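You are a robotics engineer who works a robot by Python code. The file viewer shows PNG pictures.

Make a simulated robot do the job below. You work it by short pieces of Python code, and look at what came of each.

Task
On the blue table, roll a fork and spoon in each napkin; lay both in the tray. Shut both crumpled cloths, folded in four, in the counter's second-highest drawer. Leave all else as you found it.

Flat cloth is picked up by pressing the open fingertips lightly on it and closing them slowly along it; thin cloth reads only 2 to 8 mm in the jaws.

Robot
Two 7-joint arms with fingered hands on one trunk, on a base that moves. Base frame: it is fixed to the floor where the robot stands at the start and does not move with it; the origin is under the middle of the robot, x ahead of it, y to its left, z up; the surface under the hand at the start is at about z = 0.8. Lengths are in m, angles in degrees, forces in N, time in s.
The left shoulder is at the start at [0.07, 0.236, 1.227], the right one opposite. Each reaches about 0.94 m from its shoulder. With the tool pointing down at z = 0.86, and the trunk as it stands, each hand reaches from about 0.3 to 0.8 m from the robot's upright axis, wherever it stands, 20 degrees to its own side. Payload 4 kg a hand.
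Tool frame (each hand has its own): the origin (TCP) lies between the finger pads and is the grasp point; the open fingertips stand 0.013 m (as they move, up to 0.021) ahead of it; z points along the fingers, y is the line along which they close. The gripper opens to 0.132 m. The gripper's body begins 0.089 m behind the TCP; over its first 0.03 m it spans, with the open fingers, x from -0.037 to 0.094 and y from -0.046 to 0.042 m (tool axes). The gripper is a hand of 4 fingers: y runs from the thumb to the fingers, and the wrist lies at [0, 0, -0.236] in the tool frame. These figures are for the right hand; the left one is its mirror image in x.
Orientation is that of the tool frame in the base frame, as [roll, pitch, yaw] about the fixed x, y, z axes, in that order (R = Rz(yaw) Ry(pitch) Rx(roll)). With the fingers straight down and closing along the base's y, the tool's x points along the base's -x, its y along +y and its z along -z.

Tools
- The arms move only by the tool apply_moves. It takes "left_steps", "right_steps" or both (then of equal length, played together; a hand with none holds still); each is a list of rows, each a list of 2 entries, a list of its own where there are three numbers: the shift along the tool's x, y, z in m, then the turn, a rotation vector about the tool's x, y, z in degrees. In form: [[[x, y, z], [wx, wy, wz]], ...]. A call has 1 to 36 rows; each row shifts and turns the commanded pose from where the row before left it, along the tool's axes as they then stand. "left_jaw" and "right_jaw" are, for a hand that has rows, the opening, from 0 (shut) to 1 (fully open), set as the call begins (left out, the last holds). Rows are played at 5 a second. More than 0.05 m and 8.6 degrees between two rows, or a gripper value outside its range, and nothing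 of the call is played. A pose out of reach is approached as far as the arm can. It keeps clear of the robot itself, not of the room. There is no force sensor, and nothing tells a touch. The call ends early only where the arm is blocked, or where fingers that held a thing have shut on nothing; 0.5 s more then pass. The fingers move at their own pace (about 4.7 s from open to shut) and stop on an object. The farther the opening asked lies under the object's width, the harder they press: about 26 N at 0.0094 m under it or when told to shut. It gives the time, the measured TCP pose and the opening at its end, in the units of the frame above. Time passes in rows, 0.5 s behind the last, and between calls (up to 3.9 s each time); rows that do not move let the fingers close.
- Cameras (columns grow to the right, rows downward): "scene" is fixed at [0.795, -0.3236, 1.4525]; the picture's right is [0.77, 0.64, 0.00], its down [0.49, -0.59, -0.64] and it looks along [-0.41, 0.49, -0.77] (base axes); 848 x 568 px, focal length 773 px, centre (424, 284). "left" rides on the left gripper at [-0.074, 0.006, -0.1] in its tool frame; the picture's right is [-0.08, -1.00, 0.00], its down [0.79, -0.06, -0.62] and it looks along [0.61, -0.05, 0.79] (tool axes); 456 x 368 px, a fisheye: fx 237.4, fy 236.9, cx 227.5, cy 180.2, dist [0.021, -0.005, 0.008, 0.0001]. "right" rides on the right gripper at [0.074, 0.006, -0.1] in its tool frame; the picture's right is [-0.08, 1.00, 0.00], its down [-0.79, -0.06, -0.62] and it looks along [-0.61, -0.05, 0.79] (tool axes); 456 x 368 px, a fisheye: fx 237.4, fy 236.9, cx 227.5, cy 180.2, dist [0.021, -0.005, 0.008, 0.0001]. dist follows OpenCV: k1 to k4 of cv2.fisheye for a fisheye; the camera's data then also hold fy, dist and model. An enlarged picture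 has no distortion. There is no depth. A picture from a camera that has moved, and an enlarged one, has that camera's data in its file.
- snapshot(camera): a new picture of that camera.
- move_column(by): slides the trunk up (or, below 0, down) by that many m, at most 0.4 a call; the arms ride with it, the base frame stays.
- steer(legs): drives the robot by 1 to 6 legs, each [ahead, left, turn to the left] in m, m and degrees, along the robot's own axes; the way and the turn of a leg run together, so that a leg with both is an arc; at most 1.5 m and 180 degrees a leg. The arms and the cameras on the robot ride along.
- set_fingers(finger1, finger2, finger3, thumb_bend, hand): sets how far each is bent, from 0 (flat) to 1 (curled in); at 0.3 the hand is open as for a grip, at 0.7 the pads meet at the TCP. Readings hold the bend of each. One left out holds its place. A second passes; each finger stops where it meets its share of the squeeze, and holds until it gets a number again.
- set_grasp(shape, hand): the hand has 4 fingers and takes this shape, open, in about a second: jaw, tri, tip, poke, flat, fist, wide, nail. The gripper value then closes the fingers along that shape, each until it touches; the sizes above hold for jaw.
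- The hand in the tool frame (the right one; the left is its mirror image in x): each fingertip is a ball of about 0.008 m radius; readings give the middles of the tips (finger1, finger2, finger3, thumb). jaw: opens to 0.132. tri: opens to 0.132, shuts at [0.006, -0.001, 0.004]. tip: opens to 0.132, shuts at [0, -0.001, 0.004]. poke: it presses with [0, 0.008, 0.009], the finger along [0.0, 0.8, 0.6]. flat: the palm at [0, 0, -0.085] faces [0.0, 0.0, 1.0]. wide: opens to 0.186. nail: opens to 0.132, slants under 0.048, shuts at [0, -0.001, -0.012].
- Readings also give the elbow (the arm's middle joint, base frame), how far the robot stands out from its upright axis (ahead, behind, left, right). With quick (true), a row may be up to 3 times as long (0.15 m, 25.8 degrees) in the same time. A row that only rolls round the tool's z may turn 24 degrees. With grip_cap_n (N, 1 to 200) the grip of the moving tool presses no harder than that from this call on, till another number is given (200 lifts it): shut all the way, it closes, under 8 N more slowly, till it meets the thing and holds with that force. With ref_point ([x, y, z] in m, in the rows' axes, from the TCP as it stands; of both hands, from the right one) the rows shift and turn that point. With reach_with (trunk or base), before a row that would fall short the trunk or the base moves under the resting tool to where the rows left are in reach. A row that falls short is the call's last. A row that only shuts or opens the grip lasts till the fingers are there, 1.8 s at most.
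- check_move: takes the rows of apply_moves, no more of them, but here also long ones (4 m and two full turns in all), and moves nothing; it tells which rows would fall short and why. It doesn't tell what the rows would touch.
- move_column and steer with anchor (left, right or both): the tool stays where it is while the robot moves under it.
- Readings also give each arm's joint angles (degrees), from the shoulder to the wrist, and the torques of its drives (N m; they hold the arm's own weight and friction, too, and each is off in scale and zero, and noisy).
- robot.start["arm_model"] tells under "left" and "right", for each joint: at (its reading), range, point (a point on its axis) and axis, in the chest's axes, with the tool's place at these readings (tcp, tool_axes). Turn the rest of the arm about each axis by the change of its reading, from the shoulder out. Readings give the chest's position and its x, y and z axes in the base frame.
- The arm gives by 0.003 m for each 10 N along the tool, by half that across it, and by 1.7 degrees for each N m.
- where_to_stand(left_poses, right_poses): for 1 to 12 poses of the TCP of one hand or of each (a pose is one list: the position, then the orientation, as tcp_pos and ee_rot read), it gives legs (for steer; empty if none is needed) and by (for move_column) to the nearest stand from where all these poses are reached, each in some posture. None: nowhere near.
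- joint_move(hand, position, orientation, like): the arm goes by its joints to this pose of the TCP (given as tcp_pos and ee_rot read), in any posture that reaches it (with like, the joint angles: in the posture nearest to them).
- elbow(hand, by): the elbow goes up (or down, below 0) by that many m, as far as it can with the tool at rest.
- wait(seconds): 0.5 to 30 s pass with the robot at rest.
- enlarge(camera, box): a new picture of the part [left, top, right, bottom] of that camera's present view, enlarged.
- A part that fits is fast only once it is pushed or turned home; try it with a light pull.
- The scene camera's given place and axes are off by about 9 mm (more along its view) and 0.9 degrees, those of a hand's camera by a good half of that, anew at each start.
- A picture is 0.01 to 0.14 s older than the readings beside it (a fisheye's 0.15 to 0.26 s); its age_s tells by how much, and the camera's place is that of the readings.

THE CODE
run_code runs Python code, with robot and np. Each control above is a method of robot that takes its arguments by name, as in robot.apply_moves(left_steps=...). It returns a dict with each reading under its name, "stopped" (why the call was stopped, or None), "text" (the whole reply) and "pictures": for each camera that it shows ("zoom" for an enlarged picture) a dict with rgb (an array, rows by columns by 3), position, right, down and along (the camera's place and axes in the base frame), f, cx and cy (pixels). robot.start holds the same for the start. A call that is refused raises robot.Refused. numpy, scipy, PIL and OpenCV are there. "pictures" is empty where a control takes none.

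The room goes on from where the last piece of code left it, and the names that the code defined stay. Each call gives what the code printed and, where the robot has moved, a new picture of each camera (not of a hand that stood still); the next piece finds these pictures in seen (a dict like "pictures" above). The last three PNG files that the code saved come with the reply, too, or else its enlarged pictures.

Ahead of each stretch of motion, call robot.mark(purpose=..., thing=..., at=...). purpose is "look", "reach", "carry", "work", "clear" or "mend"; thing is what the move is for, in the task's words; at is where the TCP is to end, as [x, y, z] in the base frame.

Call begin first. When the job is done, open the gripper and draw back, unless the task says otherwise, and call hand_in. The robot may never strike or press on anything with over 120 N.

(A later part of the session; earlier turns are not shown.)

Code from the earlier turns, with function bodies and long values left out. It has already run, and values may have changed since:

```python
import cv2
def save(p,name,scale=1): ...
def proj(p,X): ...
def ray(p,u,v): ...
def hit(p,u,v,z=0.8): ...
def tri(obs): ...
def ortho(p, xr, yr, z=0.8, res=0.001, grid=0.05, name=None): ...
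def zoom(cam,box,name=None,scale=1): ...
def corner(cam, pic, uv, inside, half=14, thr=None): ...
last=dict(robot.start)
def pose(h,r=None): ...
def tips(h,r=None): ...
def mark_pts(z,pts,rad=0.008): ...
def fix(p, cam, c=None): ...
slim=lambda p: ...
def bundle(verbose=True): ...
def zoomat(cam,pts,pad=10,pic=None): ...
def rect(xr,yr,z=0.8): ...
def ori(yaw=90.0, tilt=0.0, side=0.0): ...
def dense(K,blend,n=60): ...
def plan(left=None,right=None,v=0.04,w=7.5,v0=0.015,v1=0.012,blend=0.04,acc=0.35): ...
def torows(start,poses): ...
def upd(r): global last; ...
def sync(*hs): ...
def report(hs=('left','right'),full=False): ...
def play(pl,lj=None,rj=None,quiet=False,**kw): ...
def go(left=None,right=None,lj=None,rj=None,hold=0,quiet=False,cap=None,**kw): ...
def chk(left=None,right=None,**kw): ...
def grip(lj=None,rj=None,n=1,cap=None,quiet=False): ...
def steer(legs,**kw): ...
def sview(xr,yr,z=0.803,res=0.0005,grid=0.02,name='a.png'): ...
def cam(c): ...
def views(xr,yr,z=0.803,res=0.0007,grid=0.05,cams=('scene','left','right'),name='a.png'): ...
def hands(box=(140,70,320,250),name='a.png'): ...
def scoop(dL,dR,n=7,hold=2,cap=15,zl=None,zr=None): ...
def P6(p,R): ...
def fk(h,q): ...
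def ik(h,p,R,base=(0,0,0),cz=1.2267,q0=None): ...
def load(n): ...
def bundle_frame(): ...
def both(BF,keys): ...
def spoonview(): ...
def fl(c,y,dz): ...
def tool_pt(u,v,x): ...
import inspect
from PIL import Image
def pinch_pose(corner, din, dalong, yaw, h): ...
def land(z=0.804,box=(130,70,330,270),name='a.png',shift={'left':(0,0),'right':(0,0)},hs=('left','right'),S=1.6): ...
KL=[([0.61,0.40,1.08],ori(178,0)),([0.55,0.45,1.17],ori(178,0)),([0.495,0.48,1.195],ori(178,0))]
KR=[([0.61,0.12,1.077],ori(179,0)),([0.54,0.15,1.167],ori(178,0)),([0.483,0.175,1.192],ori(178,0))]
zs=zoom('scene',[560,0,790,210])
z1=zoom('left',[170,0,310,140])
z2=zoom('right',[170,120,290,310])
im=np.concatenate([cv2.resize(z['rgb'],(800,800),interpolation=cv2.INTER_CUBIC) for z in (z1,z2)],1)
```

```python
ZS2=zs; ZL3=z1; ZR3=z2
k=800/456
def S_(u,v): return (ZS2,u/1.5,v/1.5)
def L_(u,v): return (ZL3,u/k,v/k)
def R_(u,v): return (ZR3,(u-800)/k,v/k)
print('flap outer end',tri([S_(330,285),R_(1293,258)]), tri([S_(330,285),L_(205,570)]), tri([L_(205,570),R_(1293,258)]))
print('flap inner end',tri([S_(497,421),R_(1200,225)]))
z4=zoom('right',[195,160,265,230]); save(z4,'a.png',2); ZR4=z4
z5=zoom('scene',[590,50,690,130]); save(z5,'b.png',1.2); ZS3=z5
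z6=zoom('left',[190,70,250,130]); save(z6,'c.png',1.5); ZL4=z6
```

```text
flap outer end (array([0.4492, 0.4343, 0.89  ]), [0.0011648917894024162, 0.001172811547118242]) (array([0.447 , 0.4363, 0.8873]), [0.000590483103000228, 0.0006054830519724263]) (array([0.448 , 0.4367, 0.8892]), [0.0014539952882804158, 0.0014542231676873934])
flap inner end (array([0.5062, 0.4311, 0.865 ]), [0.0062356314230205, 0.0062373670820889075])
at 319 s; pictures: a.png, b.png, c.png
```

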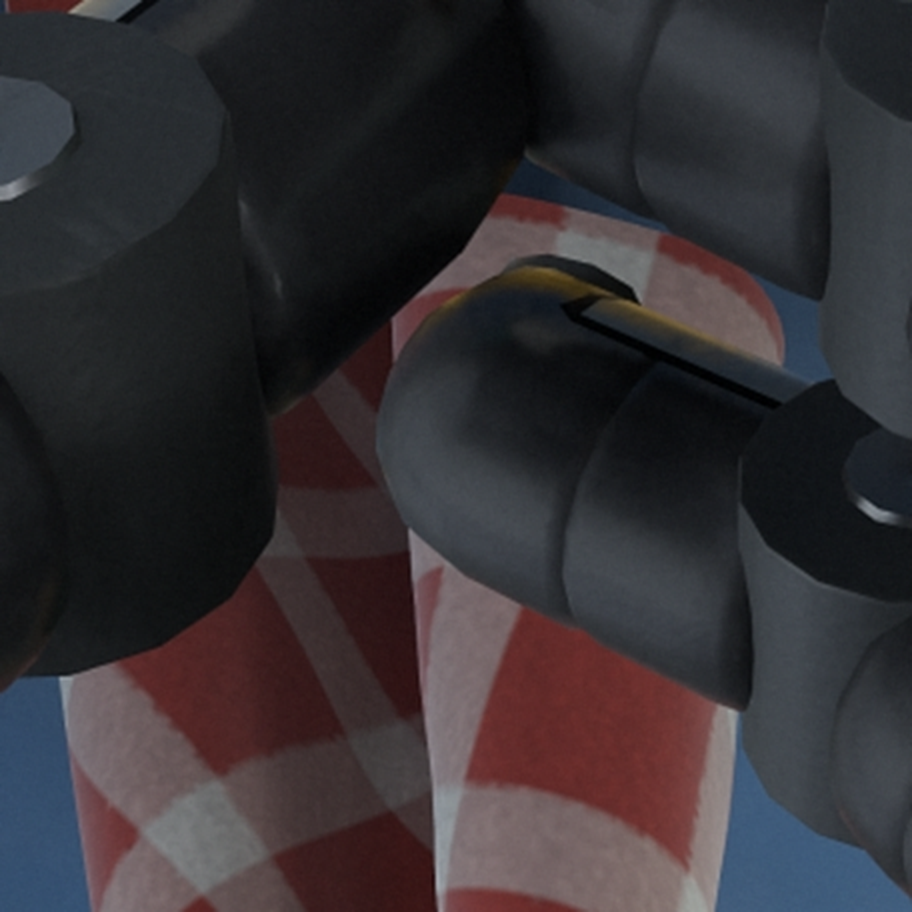

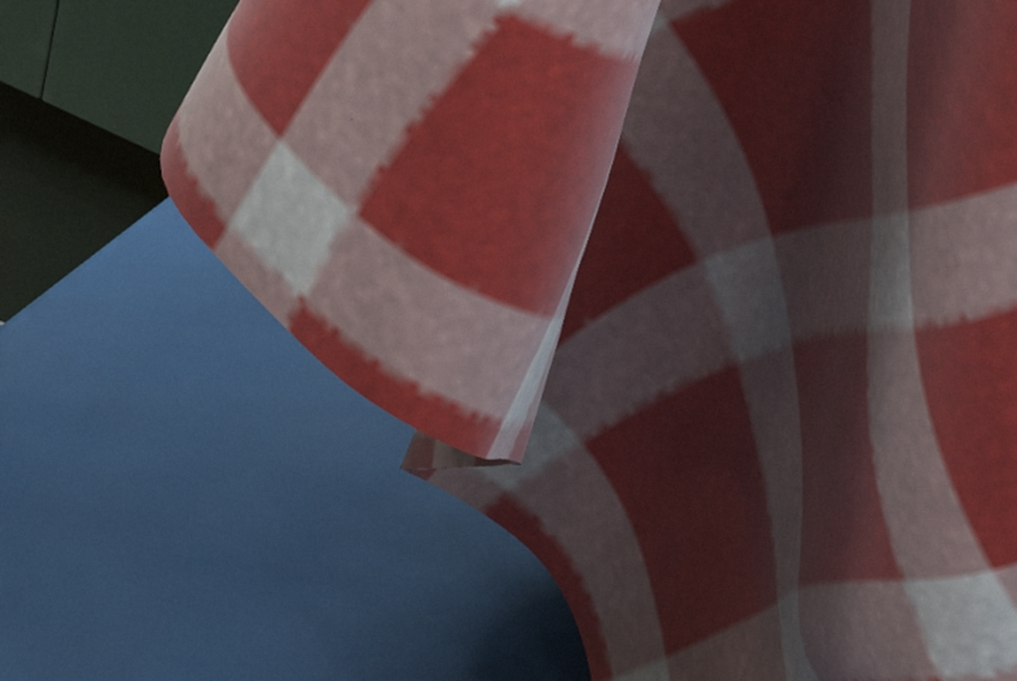

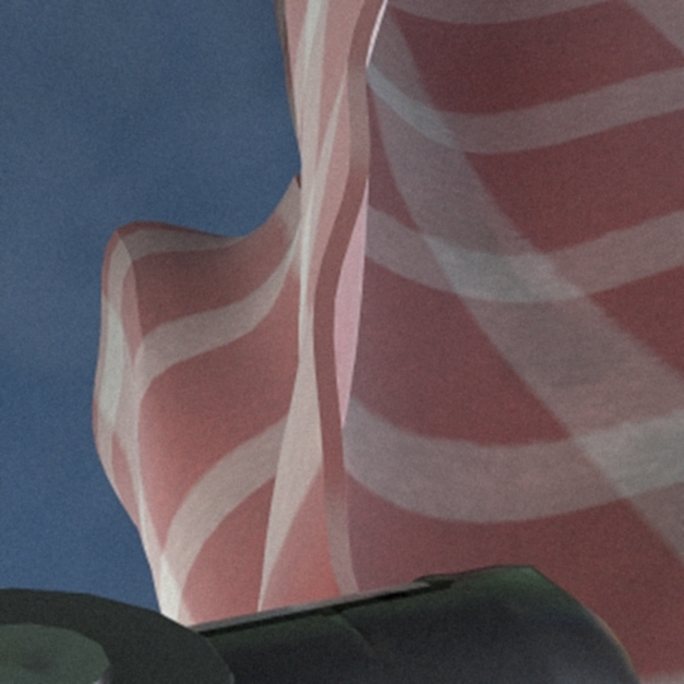

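```python
from scipy.spatial.transform import Rotation as Rot
print([ (j['range']) for j in robot.start['arm_model']['right']['joints']] if 'joints' in robot.start['arm_model']['right'] else robot.start['arm_model']['right'].keys())
for s_ in (60,-60): print(s_, ori(180,0,s_).as_matrix().round(2).T)
def sideR(a,yaw=180): return Rot.from_euler('z',yaw-180,degrees=True)*Rot.from_euler('x',a,degrees=True)*ori(180,0)
print(sideR(70).as_matrix().round(2).T)
B=(0.0835,0.2634,0.2)
for a in (50,70,85):
  for yw in (180,165):
    print(a,yw,ik('right',[0.48,0.40,0.96],sideR(a,yw),base=B))
KL=[([0.51,0.47,1.28],ori(85,0))]
KR=[([0.49,0.30,0.99],sideR(75,175))]
chk(left=KL,right=KR)
```

```text
dict_keys(['at', 'range', 'point', 'axis', 'slides', 'tcp', 'tool_axes'])
60 [[-0.   -0.5   0.87]
 [-1.    0.    0.  ]
 [-0.   -0.87 -0.5 ]]
-60 [[-0.   -0.5  -0.87]
 [-1.    0.    0.  ]
 [ 0.    0.87 -0.5 ]]
[[-0.   -0.34 -0.94]
 [-1.   -0.    0.  ]
 [-0.    0.94 -0.34]]
50 180 (0.0, array([  99,   27, -114,  122,  -18,   -5,   -1]))
50 165 (0.0, array([ 100,   25, -115,  129,  -20,  -24,   13]))
70 180 (0.0, array([  84,   36, -115,  121,    2,    1,  -20]))
70 165 (0.0, array([  81,   36, -118,  129,   10,  -22,  -21]))
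85 180 (0.0, array([  70,   38, -113,  115,   14,   12,  -30]))
85 165 (0.0, array([  66,   38, -115,  123,   25,   -8,  -37]))
13 rows: every row is in reach
left fingertips at the last pose, as now bent (base frame): [[0.532, 0.466, 1.277], [0.51, 0.48, 1.271], [0.486, 0.466, 1.277], [0.509, 0.464, 1.277]]
right fingertips at the last pose, as now bent (base frame): [[0.488, 0.299, 0.966], [0.484, 0.308, 0.987], [0.489, 0.311, 1.01], [0.496, 0.303, 0.988]]
at 319 s; pictures: scene
```

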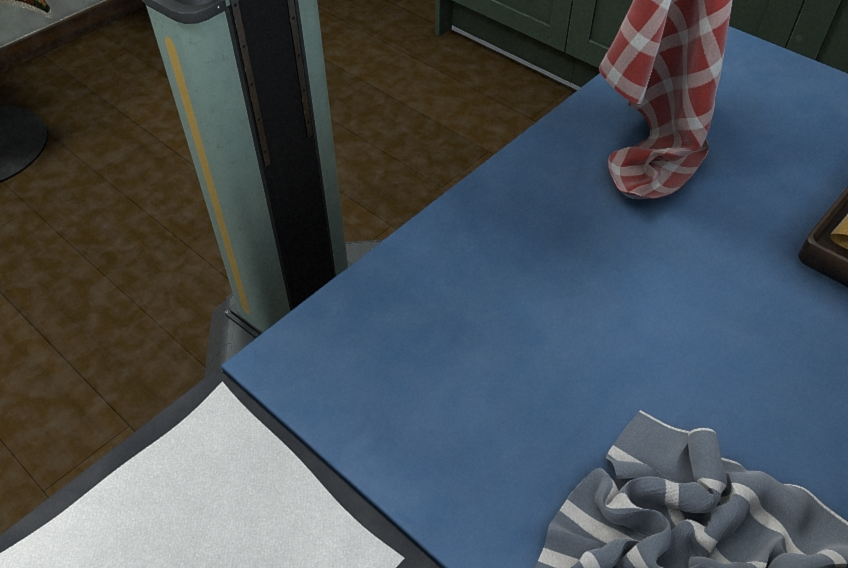

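```python
KL=[([0.505,0.46,1.29],ori(150,0)),([0.52,0.42,1.315],ori(88,0))]
KR=[([0.485,0.18,1.09],sideR(35,178)),([0.49,0.22,1.0],sideR(75,176))]
chk(left=KL,right=KR,w=6)
robot.mark(purpose='mend',thing='red checked cloth, slipped corner',at=[0.49,0.22,1.0])
go(left=KL,right=KR,rj=0.3,v=0.025,w=6)
upd(robot.wait(seconds=1.0))
```

```text
16 rows: every row is in reach
left fingertips at the last pose, as now bent (base frame): [[0.542, 0.417, 1.313], [0.52, 0.43, 1.306], [0.496, 0.415, 1.312], [0.519, 0.414, 1.312]]
right fingertips at the last pose, as now bent (base frame): [[0.488, 0.219, 0.976], [0.483, 0.228, 0.997], [0.488, 0.231, 1.02], [0.496, 0.222, 0.998]]
t 323.5 rows 16
L [0.5193 0.419  1.3152] err mm [-0.7 -1.   0.2] deg [-0.1  0.1  0.2] gap 0.0 bend [0.75, 0.68, 0.76, 0.72] j [170, 12, -139, 94, -75, 74, -127]
R [0.4898 0.2211 0.9995] err mm [-0.2  1.1 -0.5] deg [-0.2 -0.1  0. ] gap 0.0393 bend [0.58, 0.58, 0.58, 0.58] j [92, 69, -123, 129, 0, 22, -27]
at 325 s; pictures: scene, right, left
```

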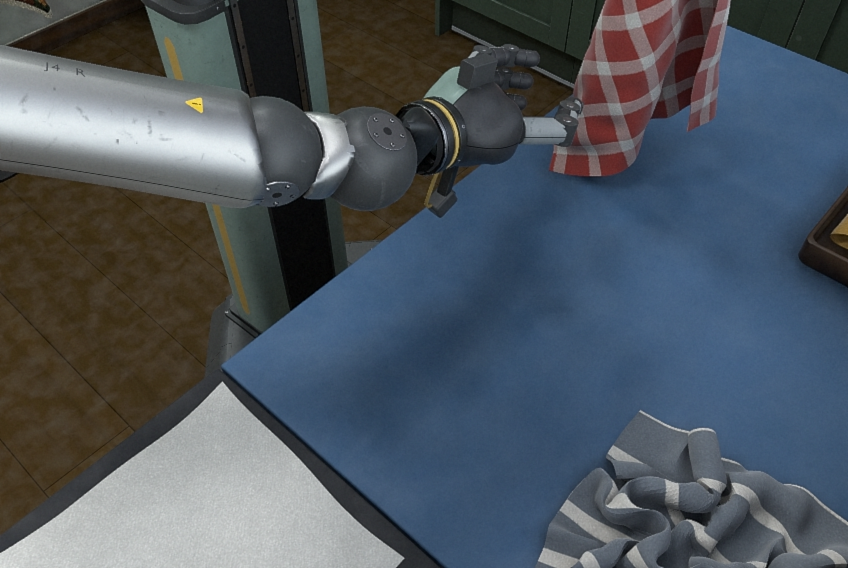

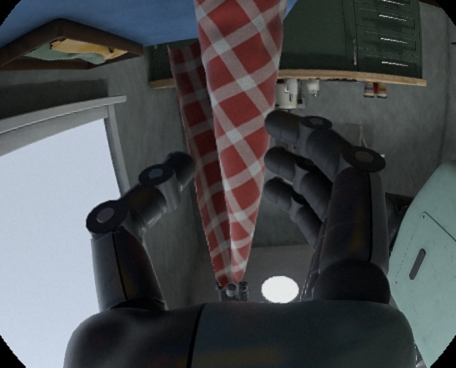

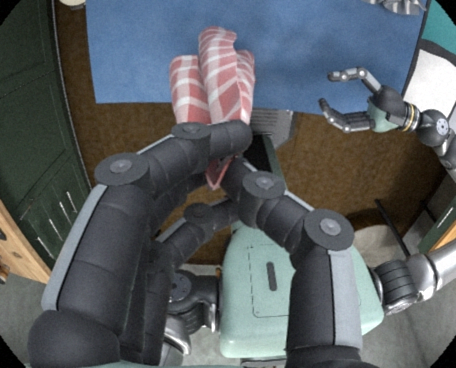

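```python
ZD2=zoom('right',[345,0,435,100]); 
zs=zoom('scene',[530,0,760,190]); save(zs,'b.png',1.5)
z1=zoom('left',[150,15,280,145]); z2=zoom('right',[150,0,310,160])
im=np.concatenate([cv2.resize(z['rgb'],(800,800),interpolation=cv2.INTER_CUBIC) for z in (z1,z2)],1); Image.fromarray(im).save('a.png')
z3=zoom('right',[160,140,320,300])
im=np.concatenate([cv2.resize(z['rgb'],(800,800),interpolation=cv2.INTER_CUBIC) for z in (z3,ZD2)],1); Image.fromarray(im).save('c.png')
```

```text
at 328 s; pictures: b.png, a.png, c.png
```

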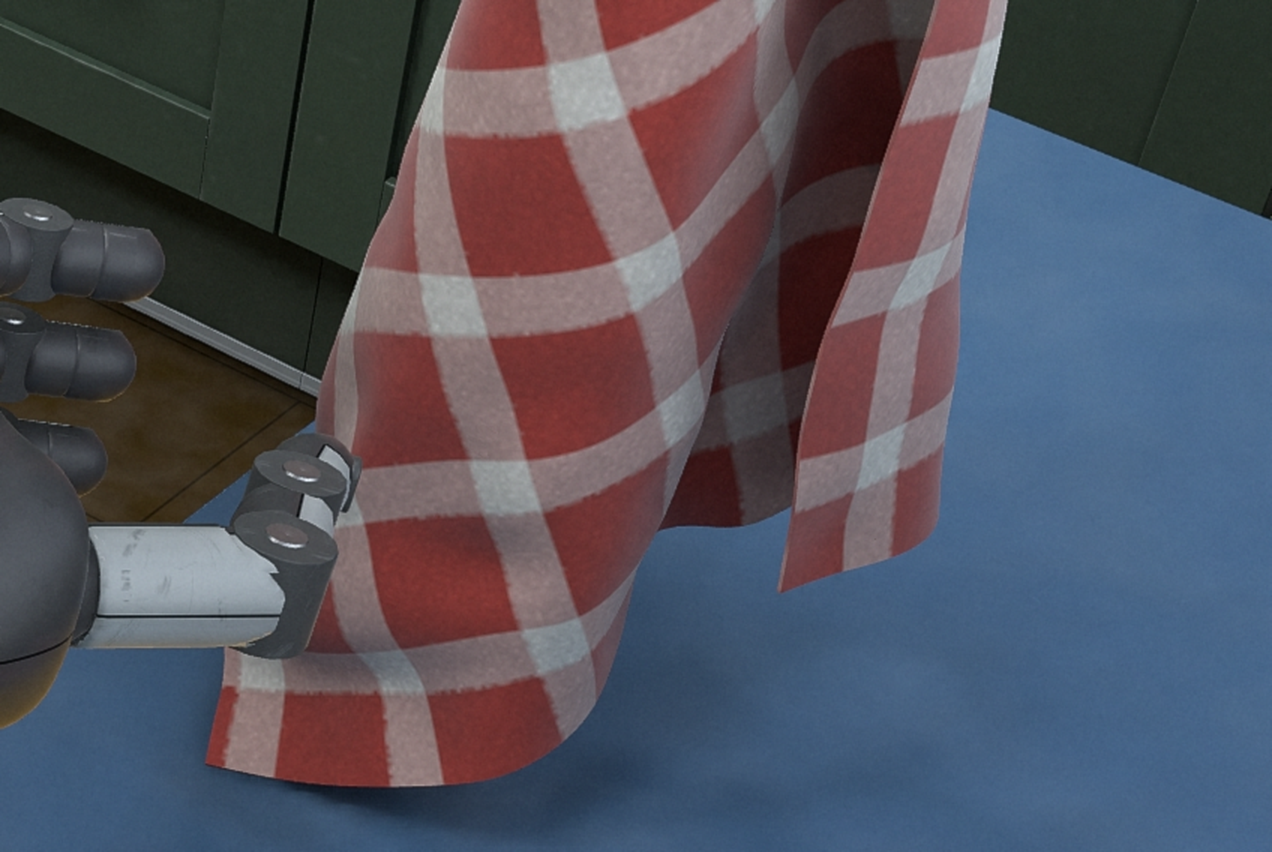

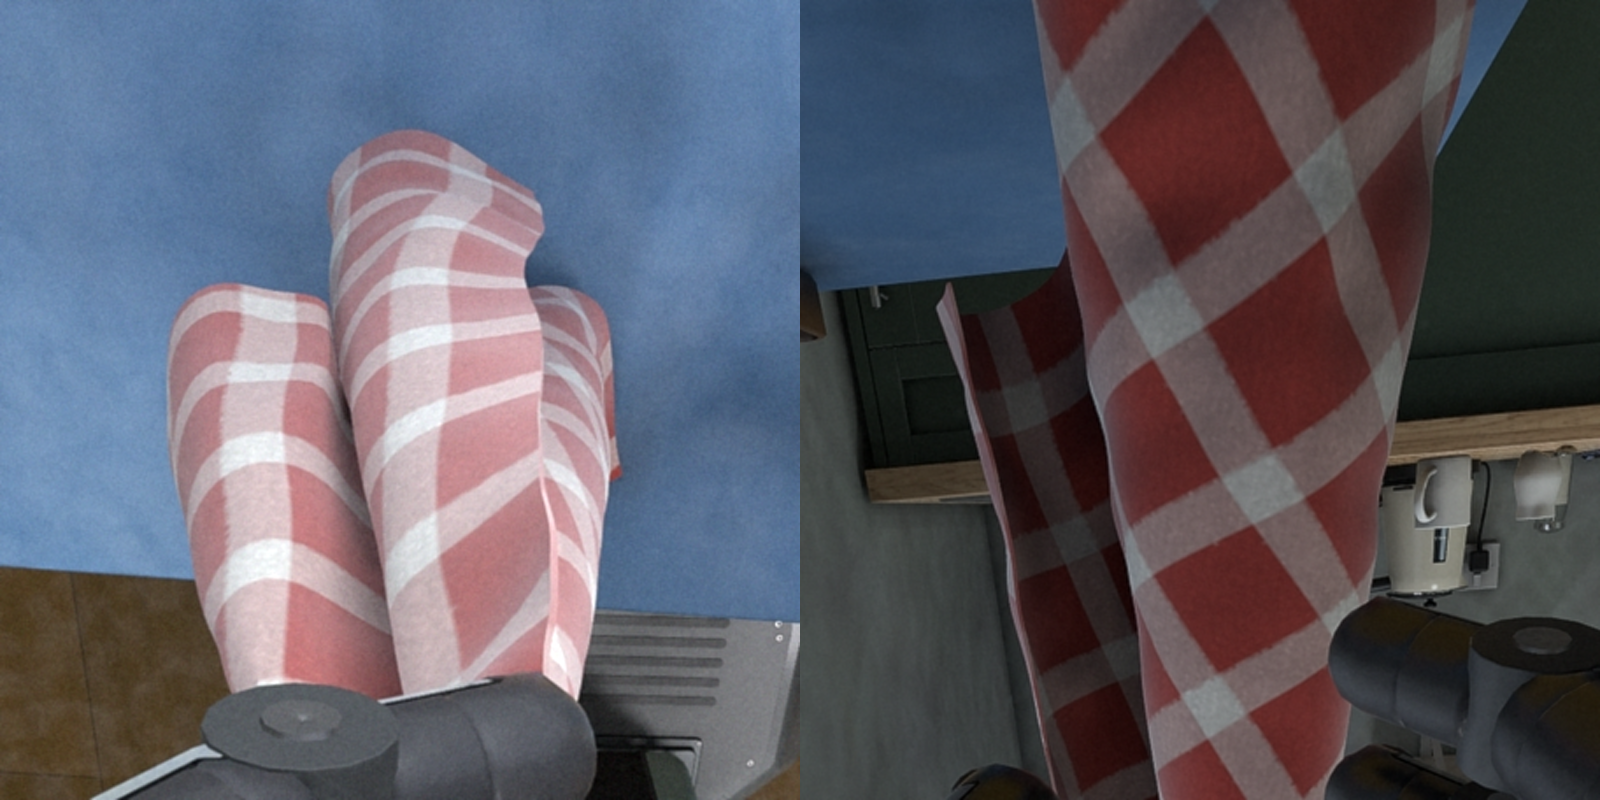

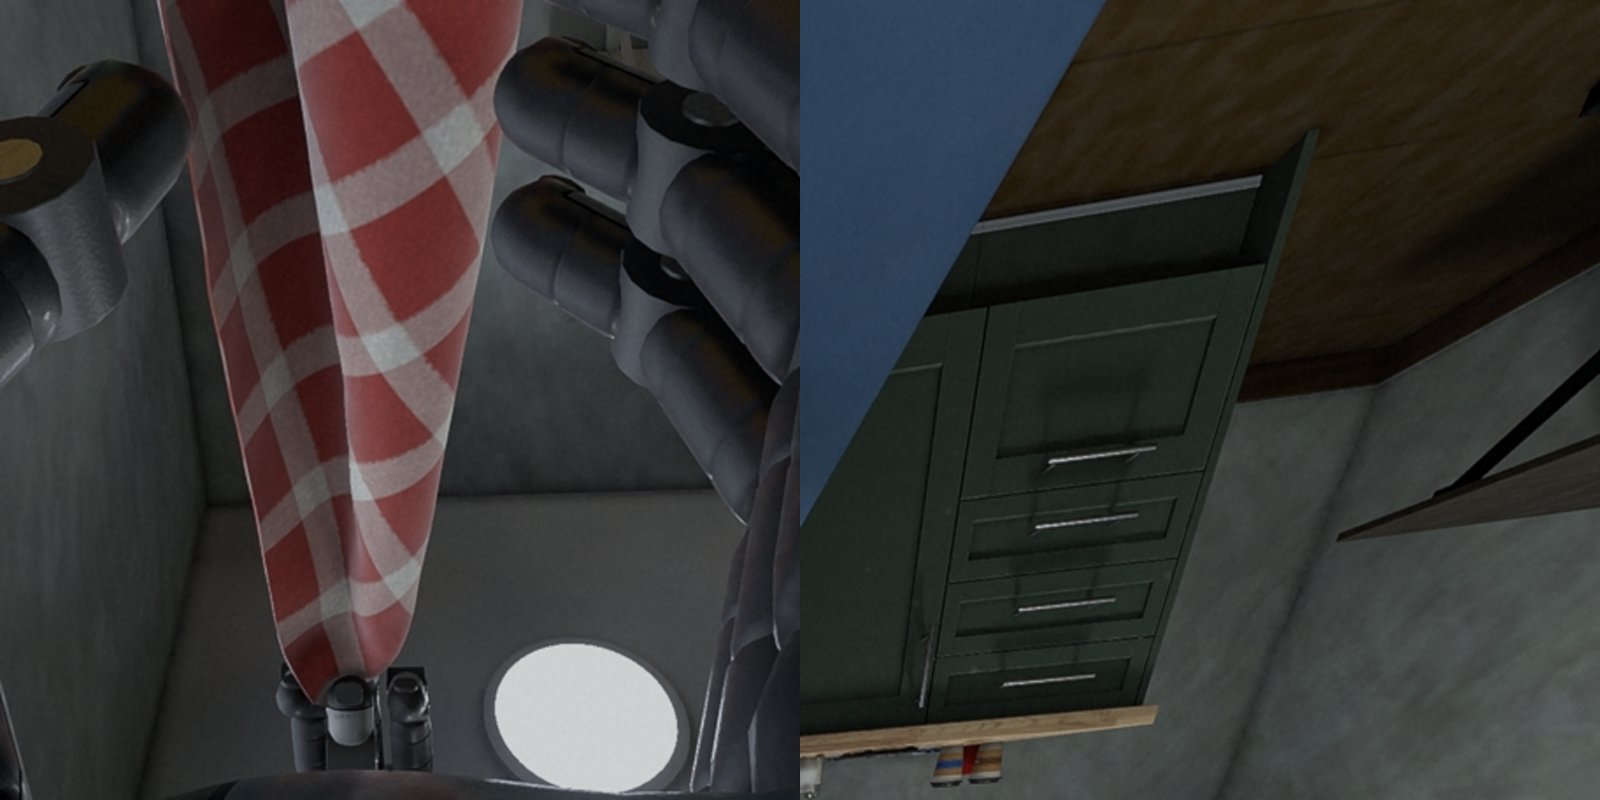

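```python
ZS4=zs; ZL5=z1; ZR5=z2
def S_(u,v): return (ZS4,u/1.5,v/1.5)
def L_(u,v): return (ZL5,u/k,v/k)
def R_(u,v): return (ZR5,(u-800)/k,v/k)
print('corner',tri([S_(779,592),R_(948,283)]),tri([L_(535,190),R_(948,283)]),tri([L_(535,190),S_(779,592)]))
print('edge stripe1',tri([S_(797,485),R_(975,425)]))
print('bottom bend',hit(ZL5,400/k,130/k,0.965), hit(ZL5,330/k,190/k,0.95), hit(ZL5,535/k,190/k,0.955))
print('low corner',tri([S_(206,765),L_(620,478)]))
for u,v in [(570,287),(608,320),(615,400)]: print('lobe',hit(ZL5,u/k,v/k,0.86))
# central lobe at corner height
for u,v in [(1065,230),(1090,370),(1105,430),(1430,200)]:
    d=ray(ZR5,(u-800)/k,v/k); print(np.round(d,3))
print(ZR5['position'])
```

```text
corner (array([0.5705, 0.3979, 0.8881]), [0.007167672988661882, 0.007168872310339582]) (array([0.5635, 0.3981, 0.8934]), [0.0014036030431000119, 0.0014037571574794143]) (array([0.5675, 0.3993, 0.8795]), [0.006275636958254188, 0.0062739252740085264])
edge stripe1 (array([0.5676, 0.3911, 0.9249]), [0.008015024510725917, 0.008016172383814227])
bottom bend [0.5803 0.4466 0.965 ] [0.5624 0.4712 0.95  ] [0.5658 0.4015 0.955 ]
low corner (array([0.4422, 0.3413, 0.7915]), [0.008458200733135496, 0.008460155314507197])
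lobe [0.5269 0.3794 0.86  ]
lobe [0.5154 0.3618 0.86  ]
lobe [0.4842 0.3549 0.86  ]
[ 0.179  0.956 -0.233]
[ 0.173  0.977 -0.124]
[ 0.165  0.984 -0.071]
[-0.145  0.963 -0.225]
[0.4753 0.1066 0.9551]
at 328 s; pictures: none, as the robot has not moved
```

```python
print({k_:last[k_] for k_ in last if 'elbow' in k_} or [l for l in last['text'].split('\n') if 'elbow' in l])
KR=[([0.555,0.28,0.93],sideR(75,182)),([0.567,0.355,0.922],sideR(75,184))]
chk(right=KR)
robot.mark(purpose='mend',thing='red checked cloth, hanging corner',at=[0.567,0.415,0.915])
go(right=KR,rj=0.25,v=0.025,v1=0.008)
z2=zoom('right',[150,50,310,210]); zs=zoom('scene',[600,40,760,170])
save(z2,'a.png',1.6); save(zs,'b.png')
```

```text
{'left_elbow': [0.2339, 0.5541, 1.564], 'right_elbow': [0.3041, -0.2839, 1.219]}
8 rows: every row is in reach
right fingertips at the last pose, as now bent (base frame): [[0.539, 0.353, 0.897], [0.539, 0.36, 0.919], [0.538, 0.365, 0.942], [0.597, 0.362, 0.92]]
t 330.1 rows 10
R [0.5665 0.3565 0.9214] err mm [-0.5  1.5 -0.6] deg [ 0.  -0.1 -0.1] gap 0.0335 bend [0.6, 0.6, 0.6, 0.6] j [80, 36, -116, 100, 6, 26, -24]
at 330 s; pictures: scene, right, a.png, b.png
```

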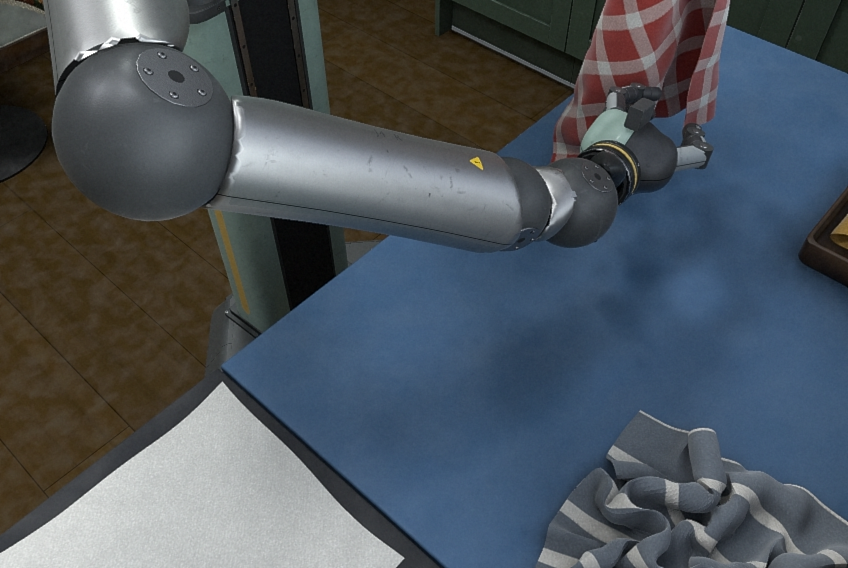

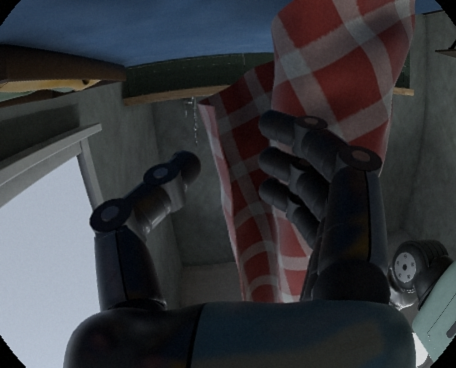

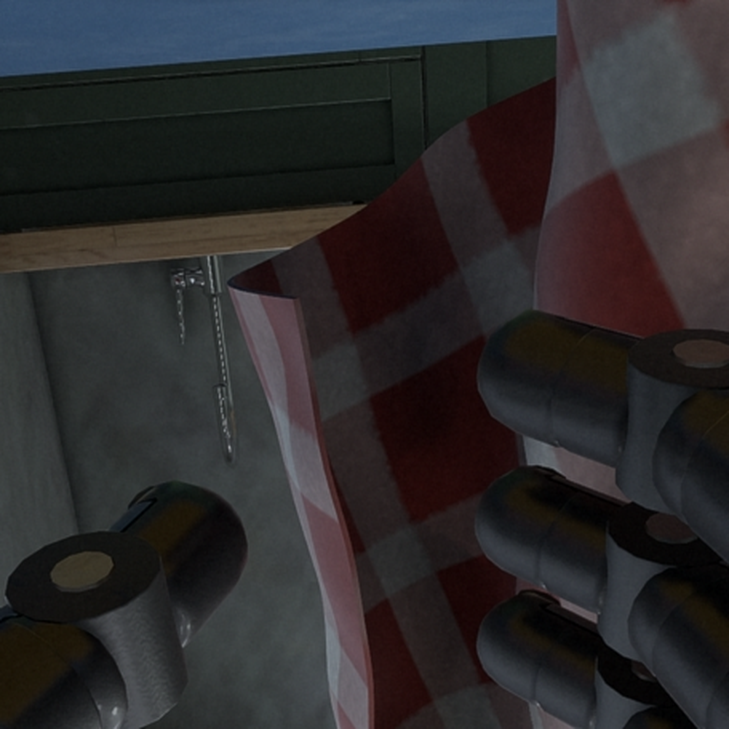

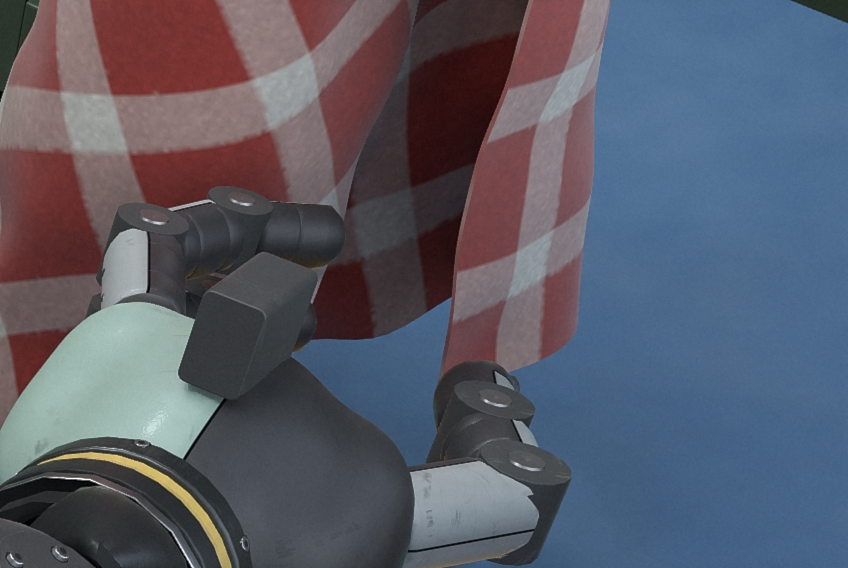

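```python
c1=tri([(z2,298/1.6,297/1.6),S_(779,592)]); c2=tri([(z2,298/1.6,297/1.6),L_(535,190)]); c3=tri([(z2,298/1.6,297/1.6),R_(952,285)])
print(c1,c2,c3)
print(tri([(z2,372/1.6,670/1.6),S_(835,320)]), tri([(z2,335/1.6,480/1.6),S_(797,485)]))
```

```text
(array([0.5733, 0.3905, 0.8882]), [0.0035454420092211696, 0.0035430967835804]) (array([0.566 , 0.3984, 0.8902]), [0.0040224208397806206, 0.004022341761387538]) (array([0.5697, 0.415 , 0.8908]), [0.0008002965441622998, 0.0007999118353141632])
(array([0.5645, 0.4005, 0.9583]), [0.001956490624709265, 0.0019530316242638345]) (array([0.5695, 0.3921, 0.9179]), [0.0029138272958361077, 0.0029112052708131107])
at 330 s; pictures: none, as the robot has not moved
```

```python
go(right=[([0.573,0.414,0.912],sideR(75,182))],v=0.014,v0=0.01,v1=0.006)
z2=zoom('right',[150,80,310,240]); zs=zoom('scene',[640,50,780,160])
save(z2,'a.png',1.6); save(zs,'b.png')
```

```text
t 332.1 rows 6
R [0.5727 0.415  0.9114] err mm [-0.3  1.  -0.6] deg [-0.3 -0.2  0. ] gap 0.0335 bend [0.6, 0.6, 0.6, 0.6] j [77, 28, -115, 96, 7, 20, -22]
at 332 s; pictures: scene, right, a.png, b.png
```

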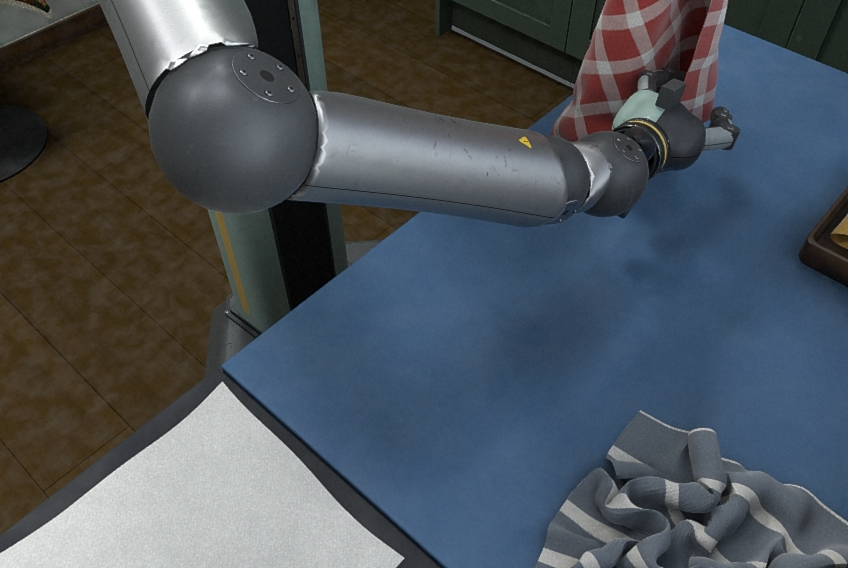

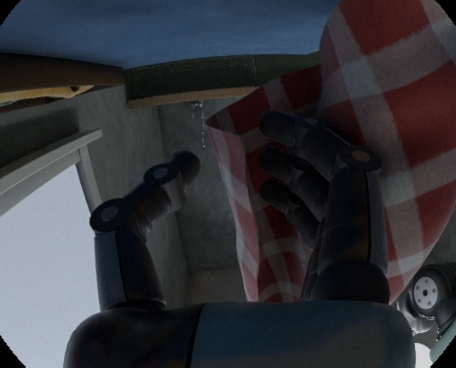

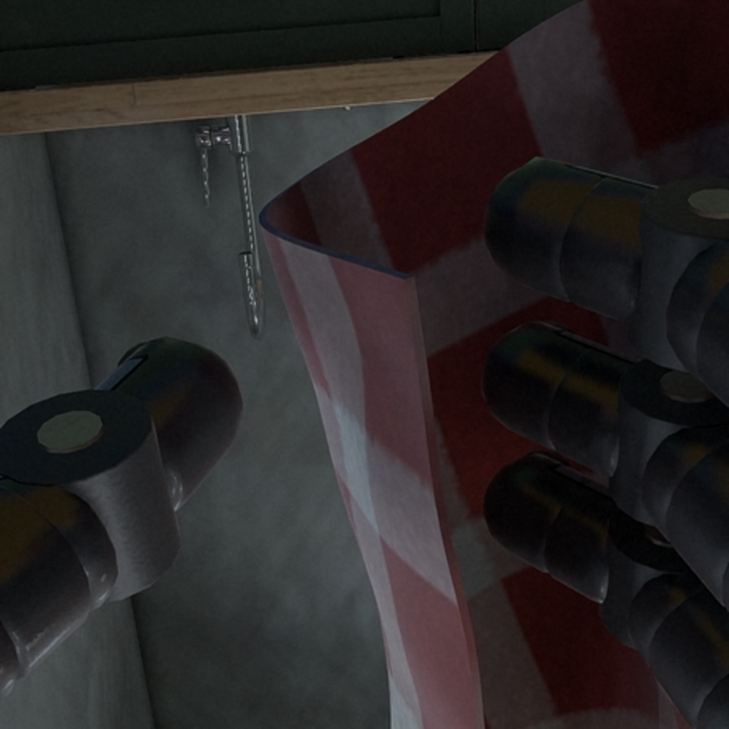

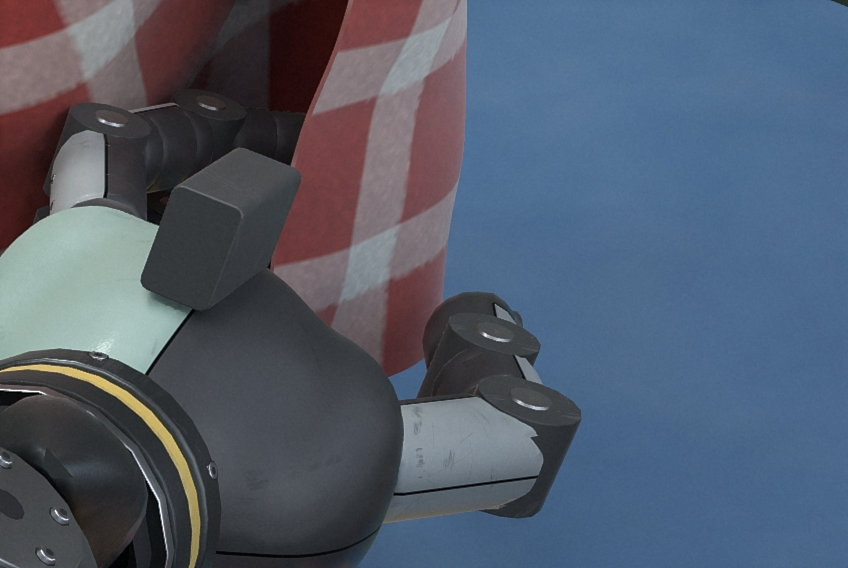

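```python
grip(rj=0,n=2,cap=22)
z2=zoom('right',[160,90,300,230]); save(z2,'a.png',1.6)
report(('right',),True)
```

```text
t 335.0 rows 2
R [0.5733 0.4144 0.9113] err mm [ 0.3  0.4 -0.7] deg [-0.3 -0.2  0.1] gap 0.0 bend [0.77, 0.67, 0.76, 0.7] j [77, 28, -115, 96, 7, 20, -22]
R [0.5733 0.4144 0.9113] err mm [ 0.3  0.4 -0.7] deg [-0.3 -0.2  0.1] gap 0.0 bend [0.77, 0.67, 0.76, 0.7] j [77, 28, -115, 96, 7, 20, -22]
   tips [[0.0218, -0.0077, -0.0002], [-0.0004, 0.0112, 0.0071], [-0.023, -0.0043, 0.0011], [0.0003, -0.0018, 0.0021]] tq [20.31, -0.03, 8.22, 1.4, 1.75, 0.45, 0.14]
at 335 s; pictures: scene, right, a.png
```

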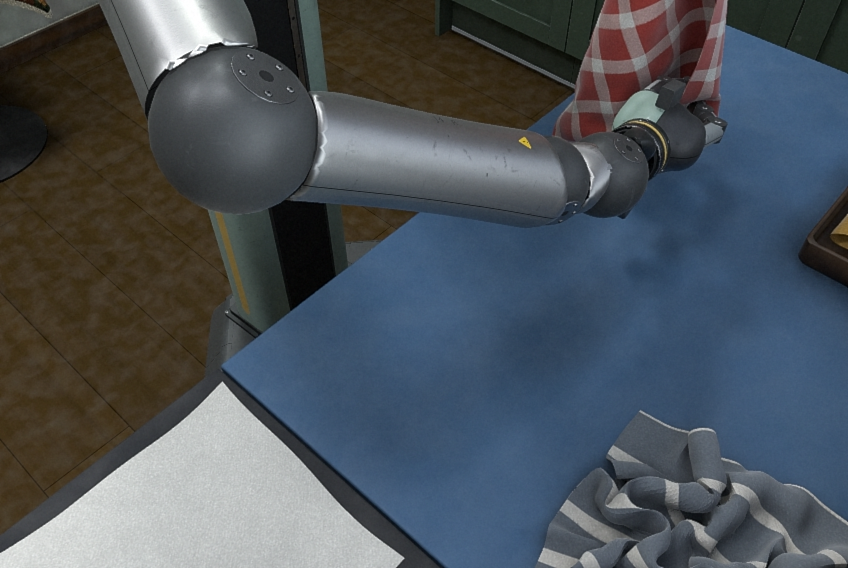

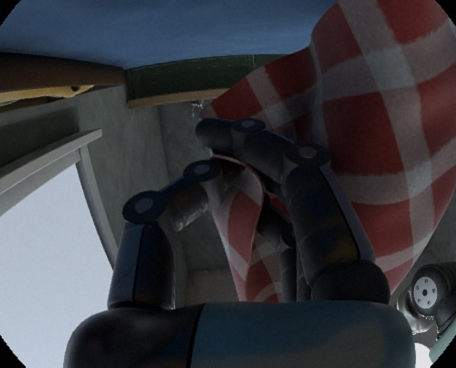

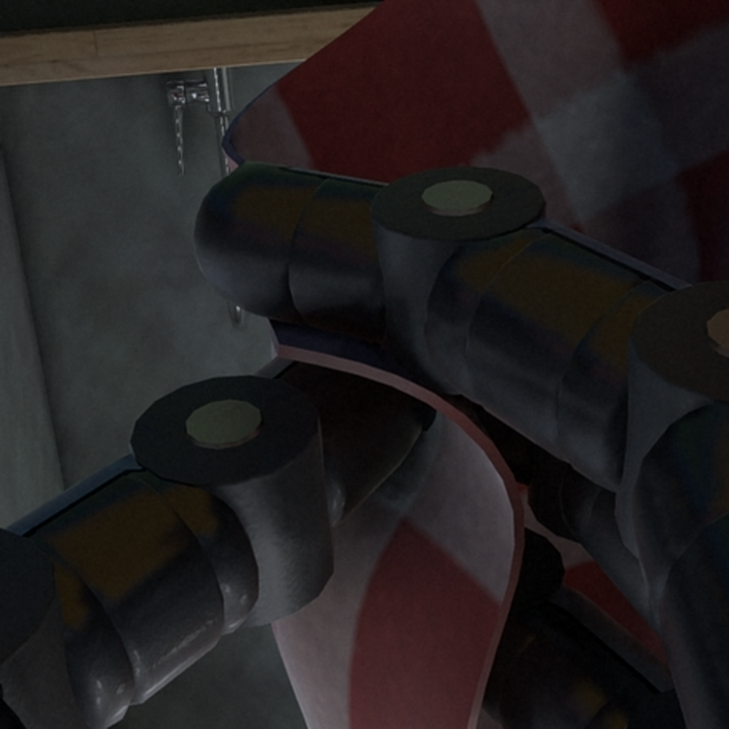

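```python
print(robot.start['arm_model']['left']['range'])
KL=[([0.545,0.47,1.315],ori(88,0)),([0.58,0.53,1.295],ori(88,0)),([0.635,0.572,1.245],ori(88,0)),([0.675,0.583,1.205],ori(88,0))]
KR=[([0.59,0.33,0.97],sideR(60,181)),([0.61,0.255,1.04],sideR(40,180)),([0.635,0.212,1.14],sideR(15,179)),([0.66,0.203,1.205],ori(178,0))]
print([np.linalg.norm(np.array(a[0])-b[0]).round(3) for a,b in zip(KL,KR)])
chk(left=KL,right=KR,v=0.025,w=6)
```

```text
[[-66.0, 170.0], [-23.0, 147.0], [-147.0, 147.0], [2.0, 144.0], [-84.0, 84.0], [-115.0, 115.0], [-172.0, 172.0]]
[np.float64(0.375), np.float64(0.376), np.float64(0.375), np.float64(0.38)]
17 rows: left hand would fall short: row 8 (row 8: joint 3, 5 at its end (1 is at the shoulder); short by 0.017 m and 0.0 degrees; another posture of the arm reaches the last pose; with reach_with the robot looks for a place from which the rows are in reach)
left fingertips at the last pose, as now bent (base frame): [[0.697, 0.579, 1.203], [0.675, 0.594, 1.197], [0.651, 0.578, 1.203], [0.674, 0.578, 1.203]]
right fingertips at the last pose, as now bent (base frame): [[0.667, 0.181, 1.204], [0.648, 0.205, 1.197], [0.665, 0.227, 1.203], [0.66, 0.204, 1.202]]
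at 336 s; pictures: scene
```

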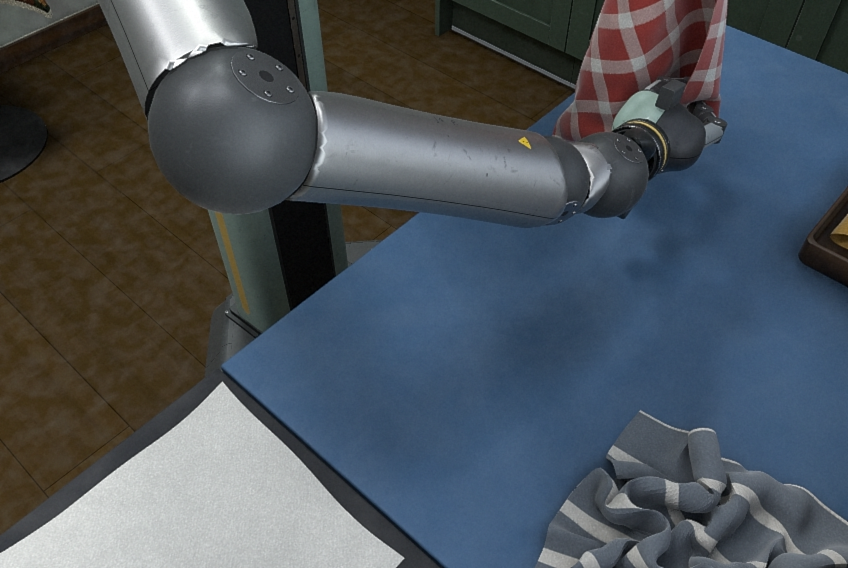

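```python
def lean(R,fx=0,fy=0):
    # lean the tool's z toward +x by fx and toward +y by fy (degrees)
    return Rot.from_rotvec(np.radians([fy,-fx,0]))*R
KL=[([0.545,0.465,1.31],lean(ori(90,0),6,3)),([0.58,0.52,1.28],lean(ori(92,0),14,6)),([0.635,0.562,1.235],lean(ori(94,0),18,6)),([0.675,0.573,1.205],lean(ori(95,0),18,5))]
KR=[([0.59,0.33,0.965],sideR(60,181)),([0.61,0.25,1.03],sideR(40,180)),([0.635,0.202,1.135],sideR(15,179)),([0.66,0.193,1.205],ori(178,8))]
print([np.linalg.norm(np.array(a[0])-b[0]).round(3) for a,b in zip(KL,KR)])
chk(left=KL,right=KR,v=0.025,w=6)
```

```text
[np.float64(0.373), np.float64(0.369), np.float64(0.374), np.float64(0.38)]
17 rows: every row is in reach
left fingertips at the last pose, as now bent (base frame): [[0.697, 0.572, 1.209], [0.676, 0.585, 1.197], [0.654, 0.565, 1.195], [0.676, 0.568, 1.202]]
right fingertips at the last pose, as now bent (base frame): [[0.667, 0.171, 1.206], [0.649, 0.194, 1.196], [0.665, 0.217, 1.204], [0.66, 0.194, 1.203]]
at 336 s; pictures: scene
```

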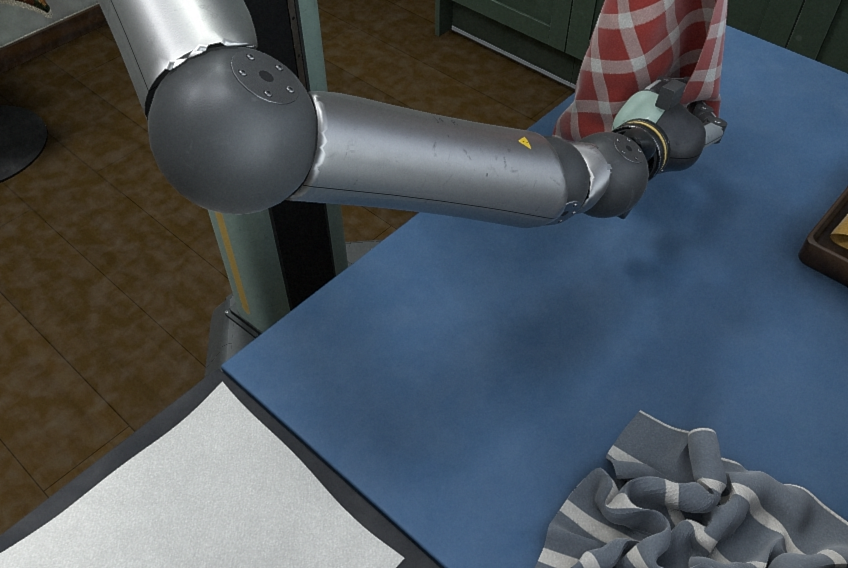

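```python
robot.mark(purpose='work',thing='red checked cloth, spread',at=[0.66,0.193,1.205])
go(left=KL,right=KR,v=0.025,w=6,v0=0.01,v1=0.008)
z1=zoom('left',[130,60,400,330]); z2=zoom('right',[100,40,370,310])
im=np.concatenate([cv2.resize(z['rgb'],(800,800),interpolation=cv2.INTER_CUBIC) for z in (z1,z2)],1); Image.fromarray(im).save('a.png')
```

```text
t 340.8 rows 19
L [0.6747 0.5745 1.2042] err mm [-0.3  1.5 -0.8] deg [-0.1 -0.4 -0.1] gap 0.0 bend [0.75, 0.68, 0.76, 0.72] j [152, 34, -138, 96, -71, 30, -125]
R [0.6586 0.1948 1.2038] err mm [-1.4  1.8 -1.2] deg [-0.  -0.1  0.2] gap 0.0 bend [0.77, 0.66, 0.77, 0.7] j [146, 7, -130, 84, -64, 50, -17]
at 341 s; pictures: scene, right, left, a.png
```

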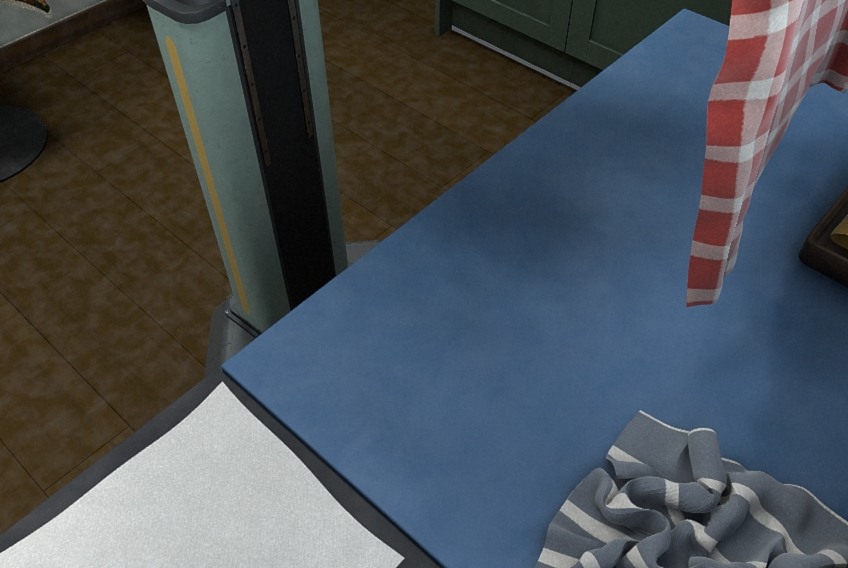

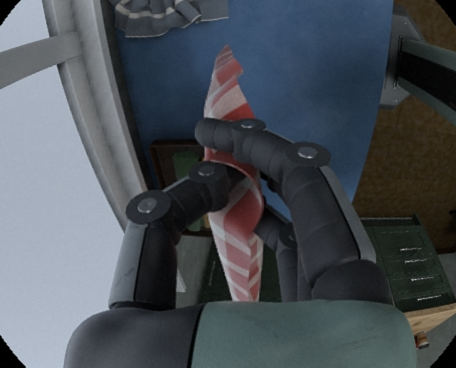

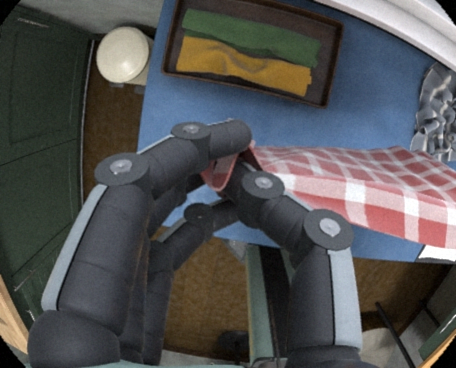

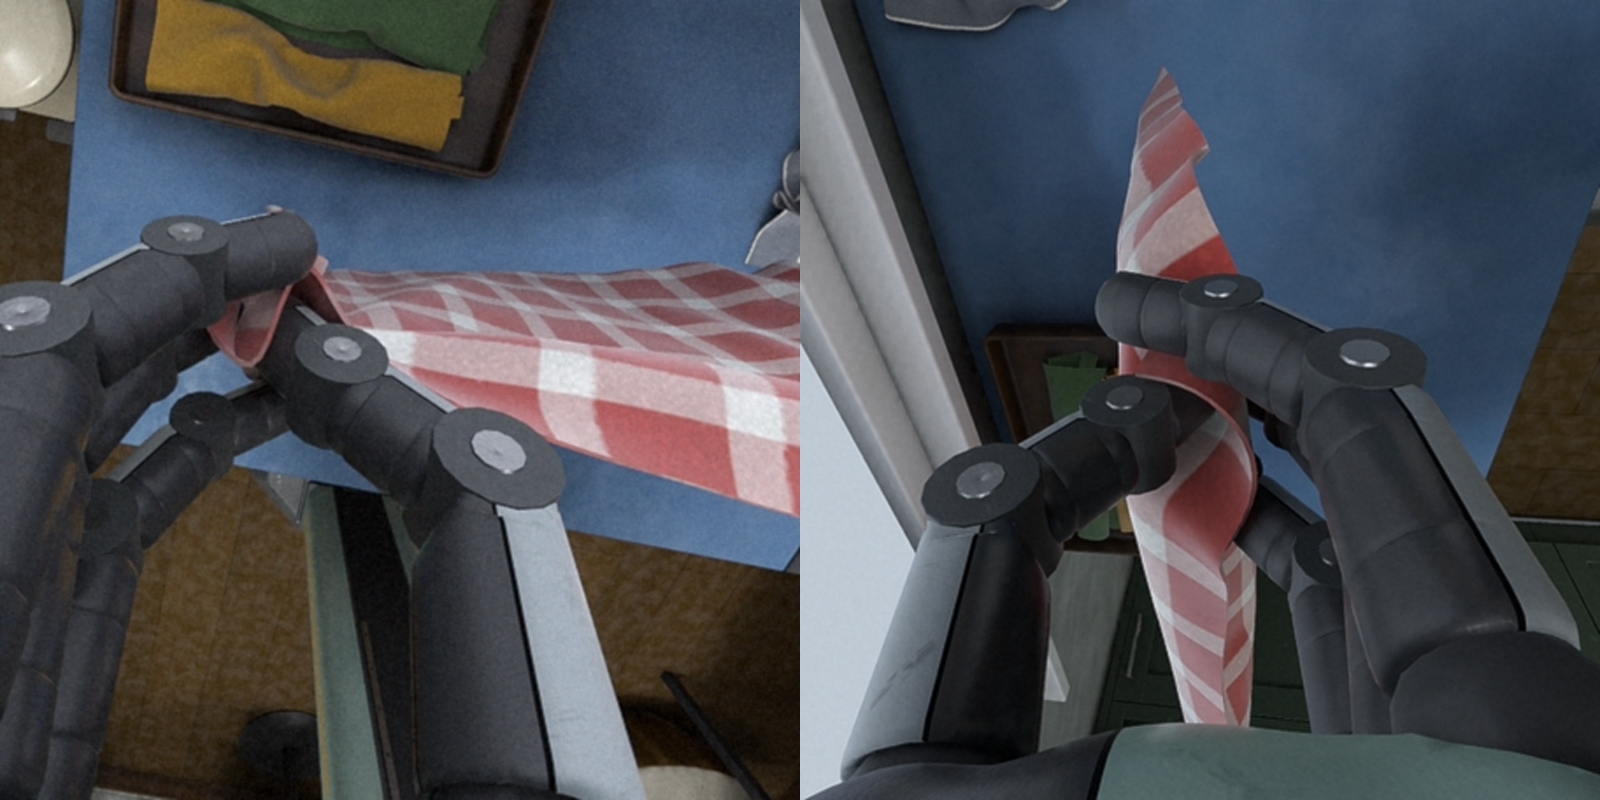

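```python
ps=cam('scene'); z2b=zoom('right',[190,20,270,100])
print(tri([(ps,687,305),(z2,(1163-800)/k,68/k)]))
save(z2b,'a.png'); save(zoom('scene',[660,0,848,320]),'b.png')
```

```text
(array([0.6994, 0.1562, 0.9168]), [0.0002701409761945756, 0.0002787106940163631])
at 342 s; pictures: a.png, b.png
```

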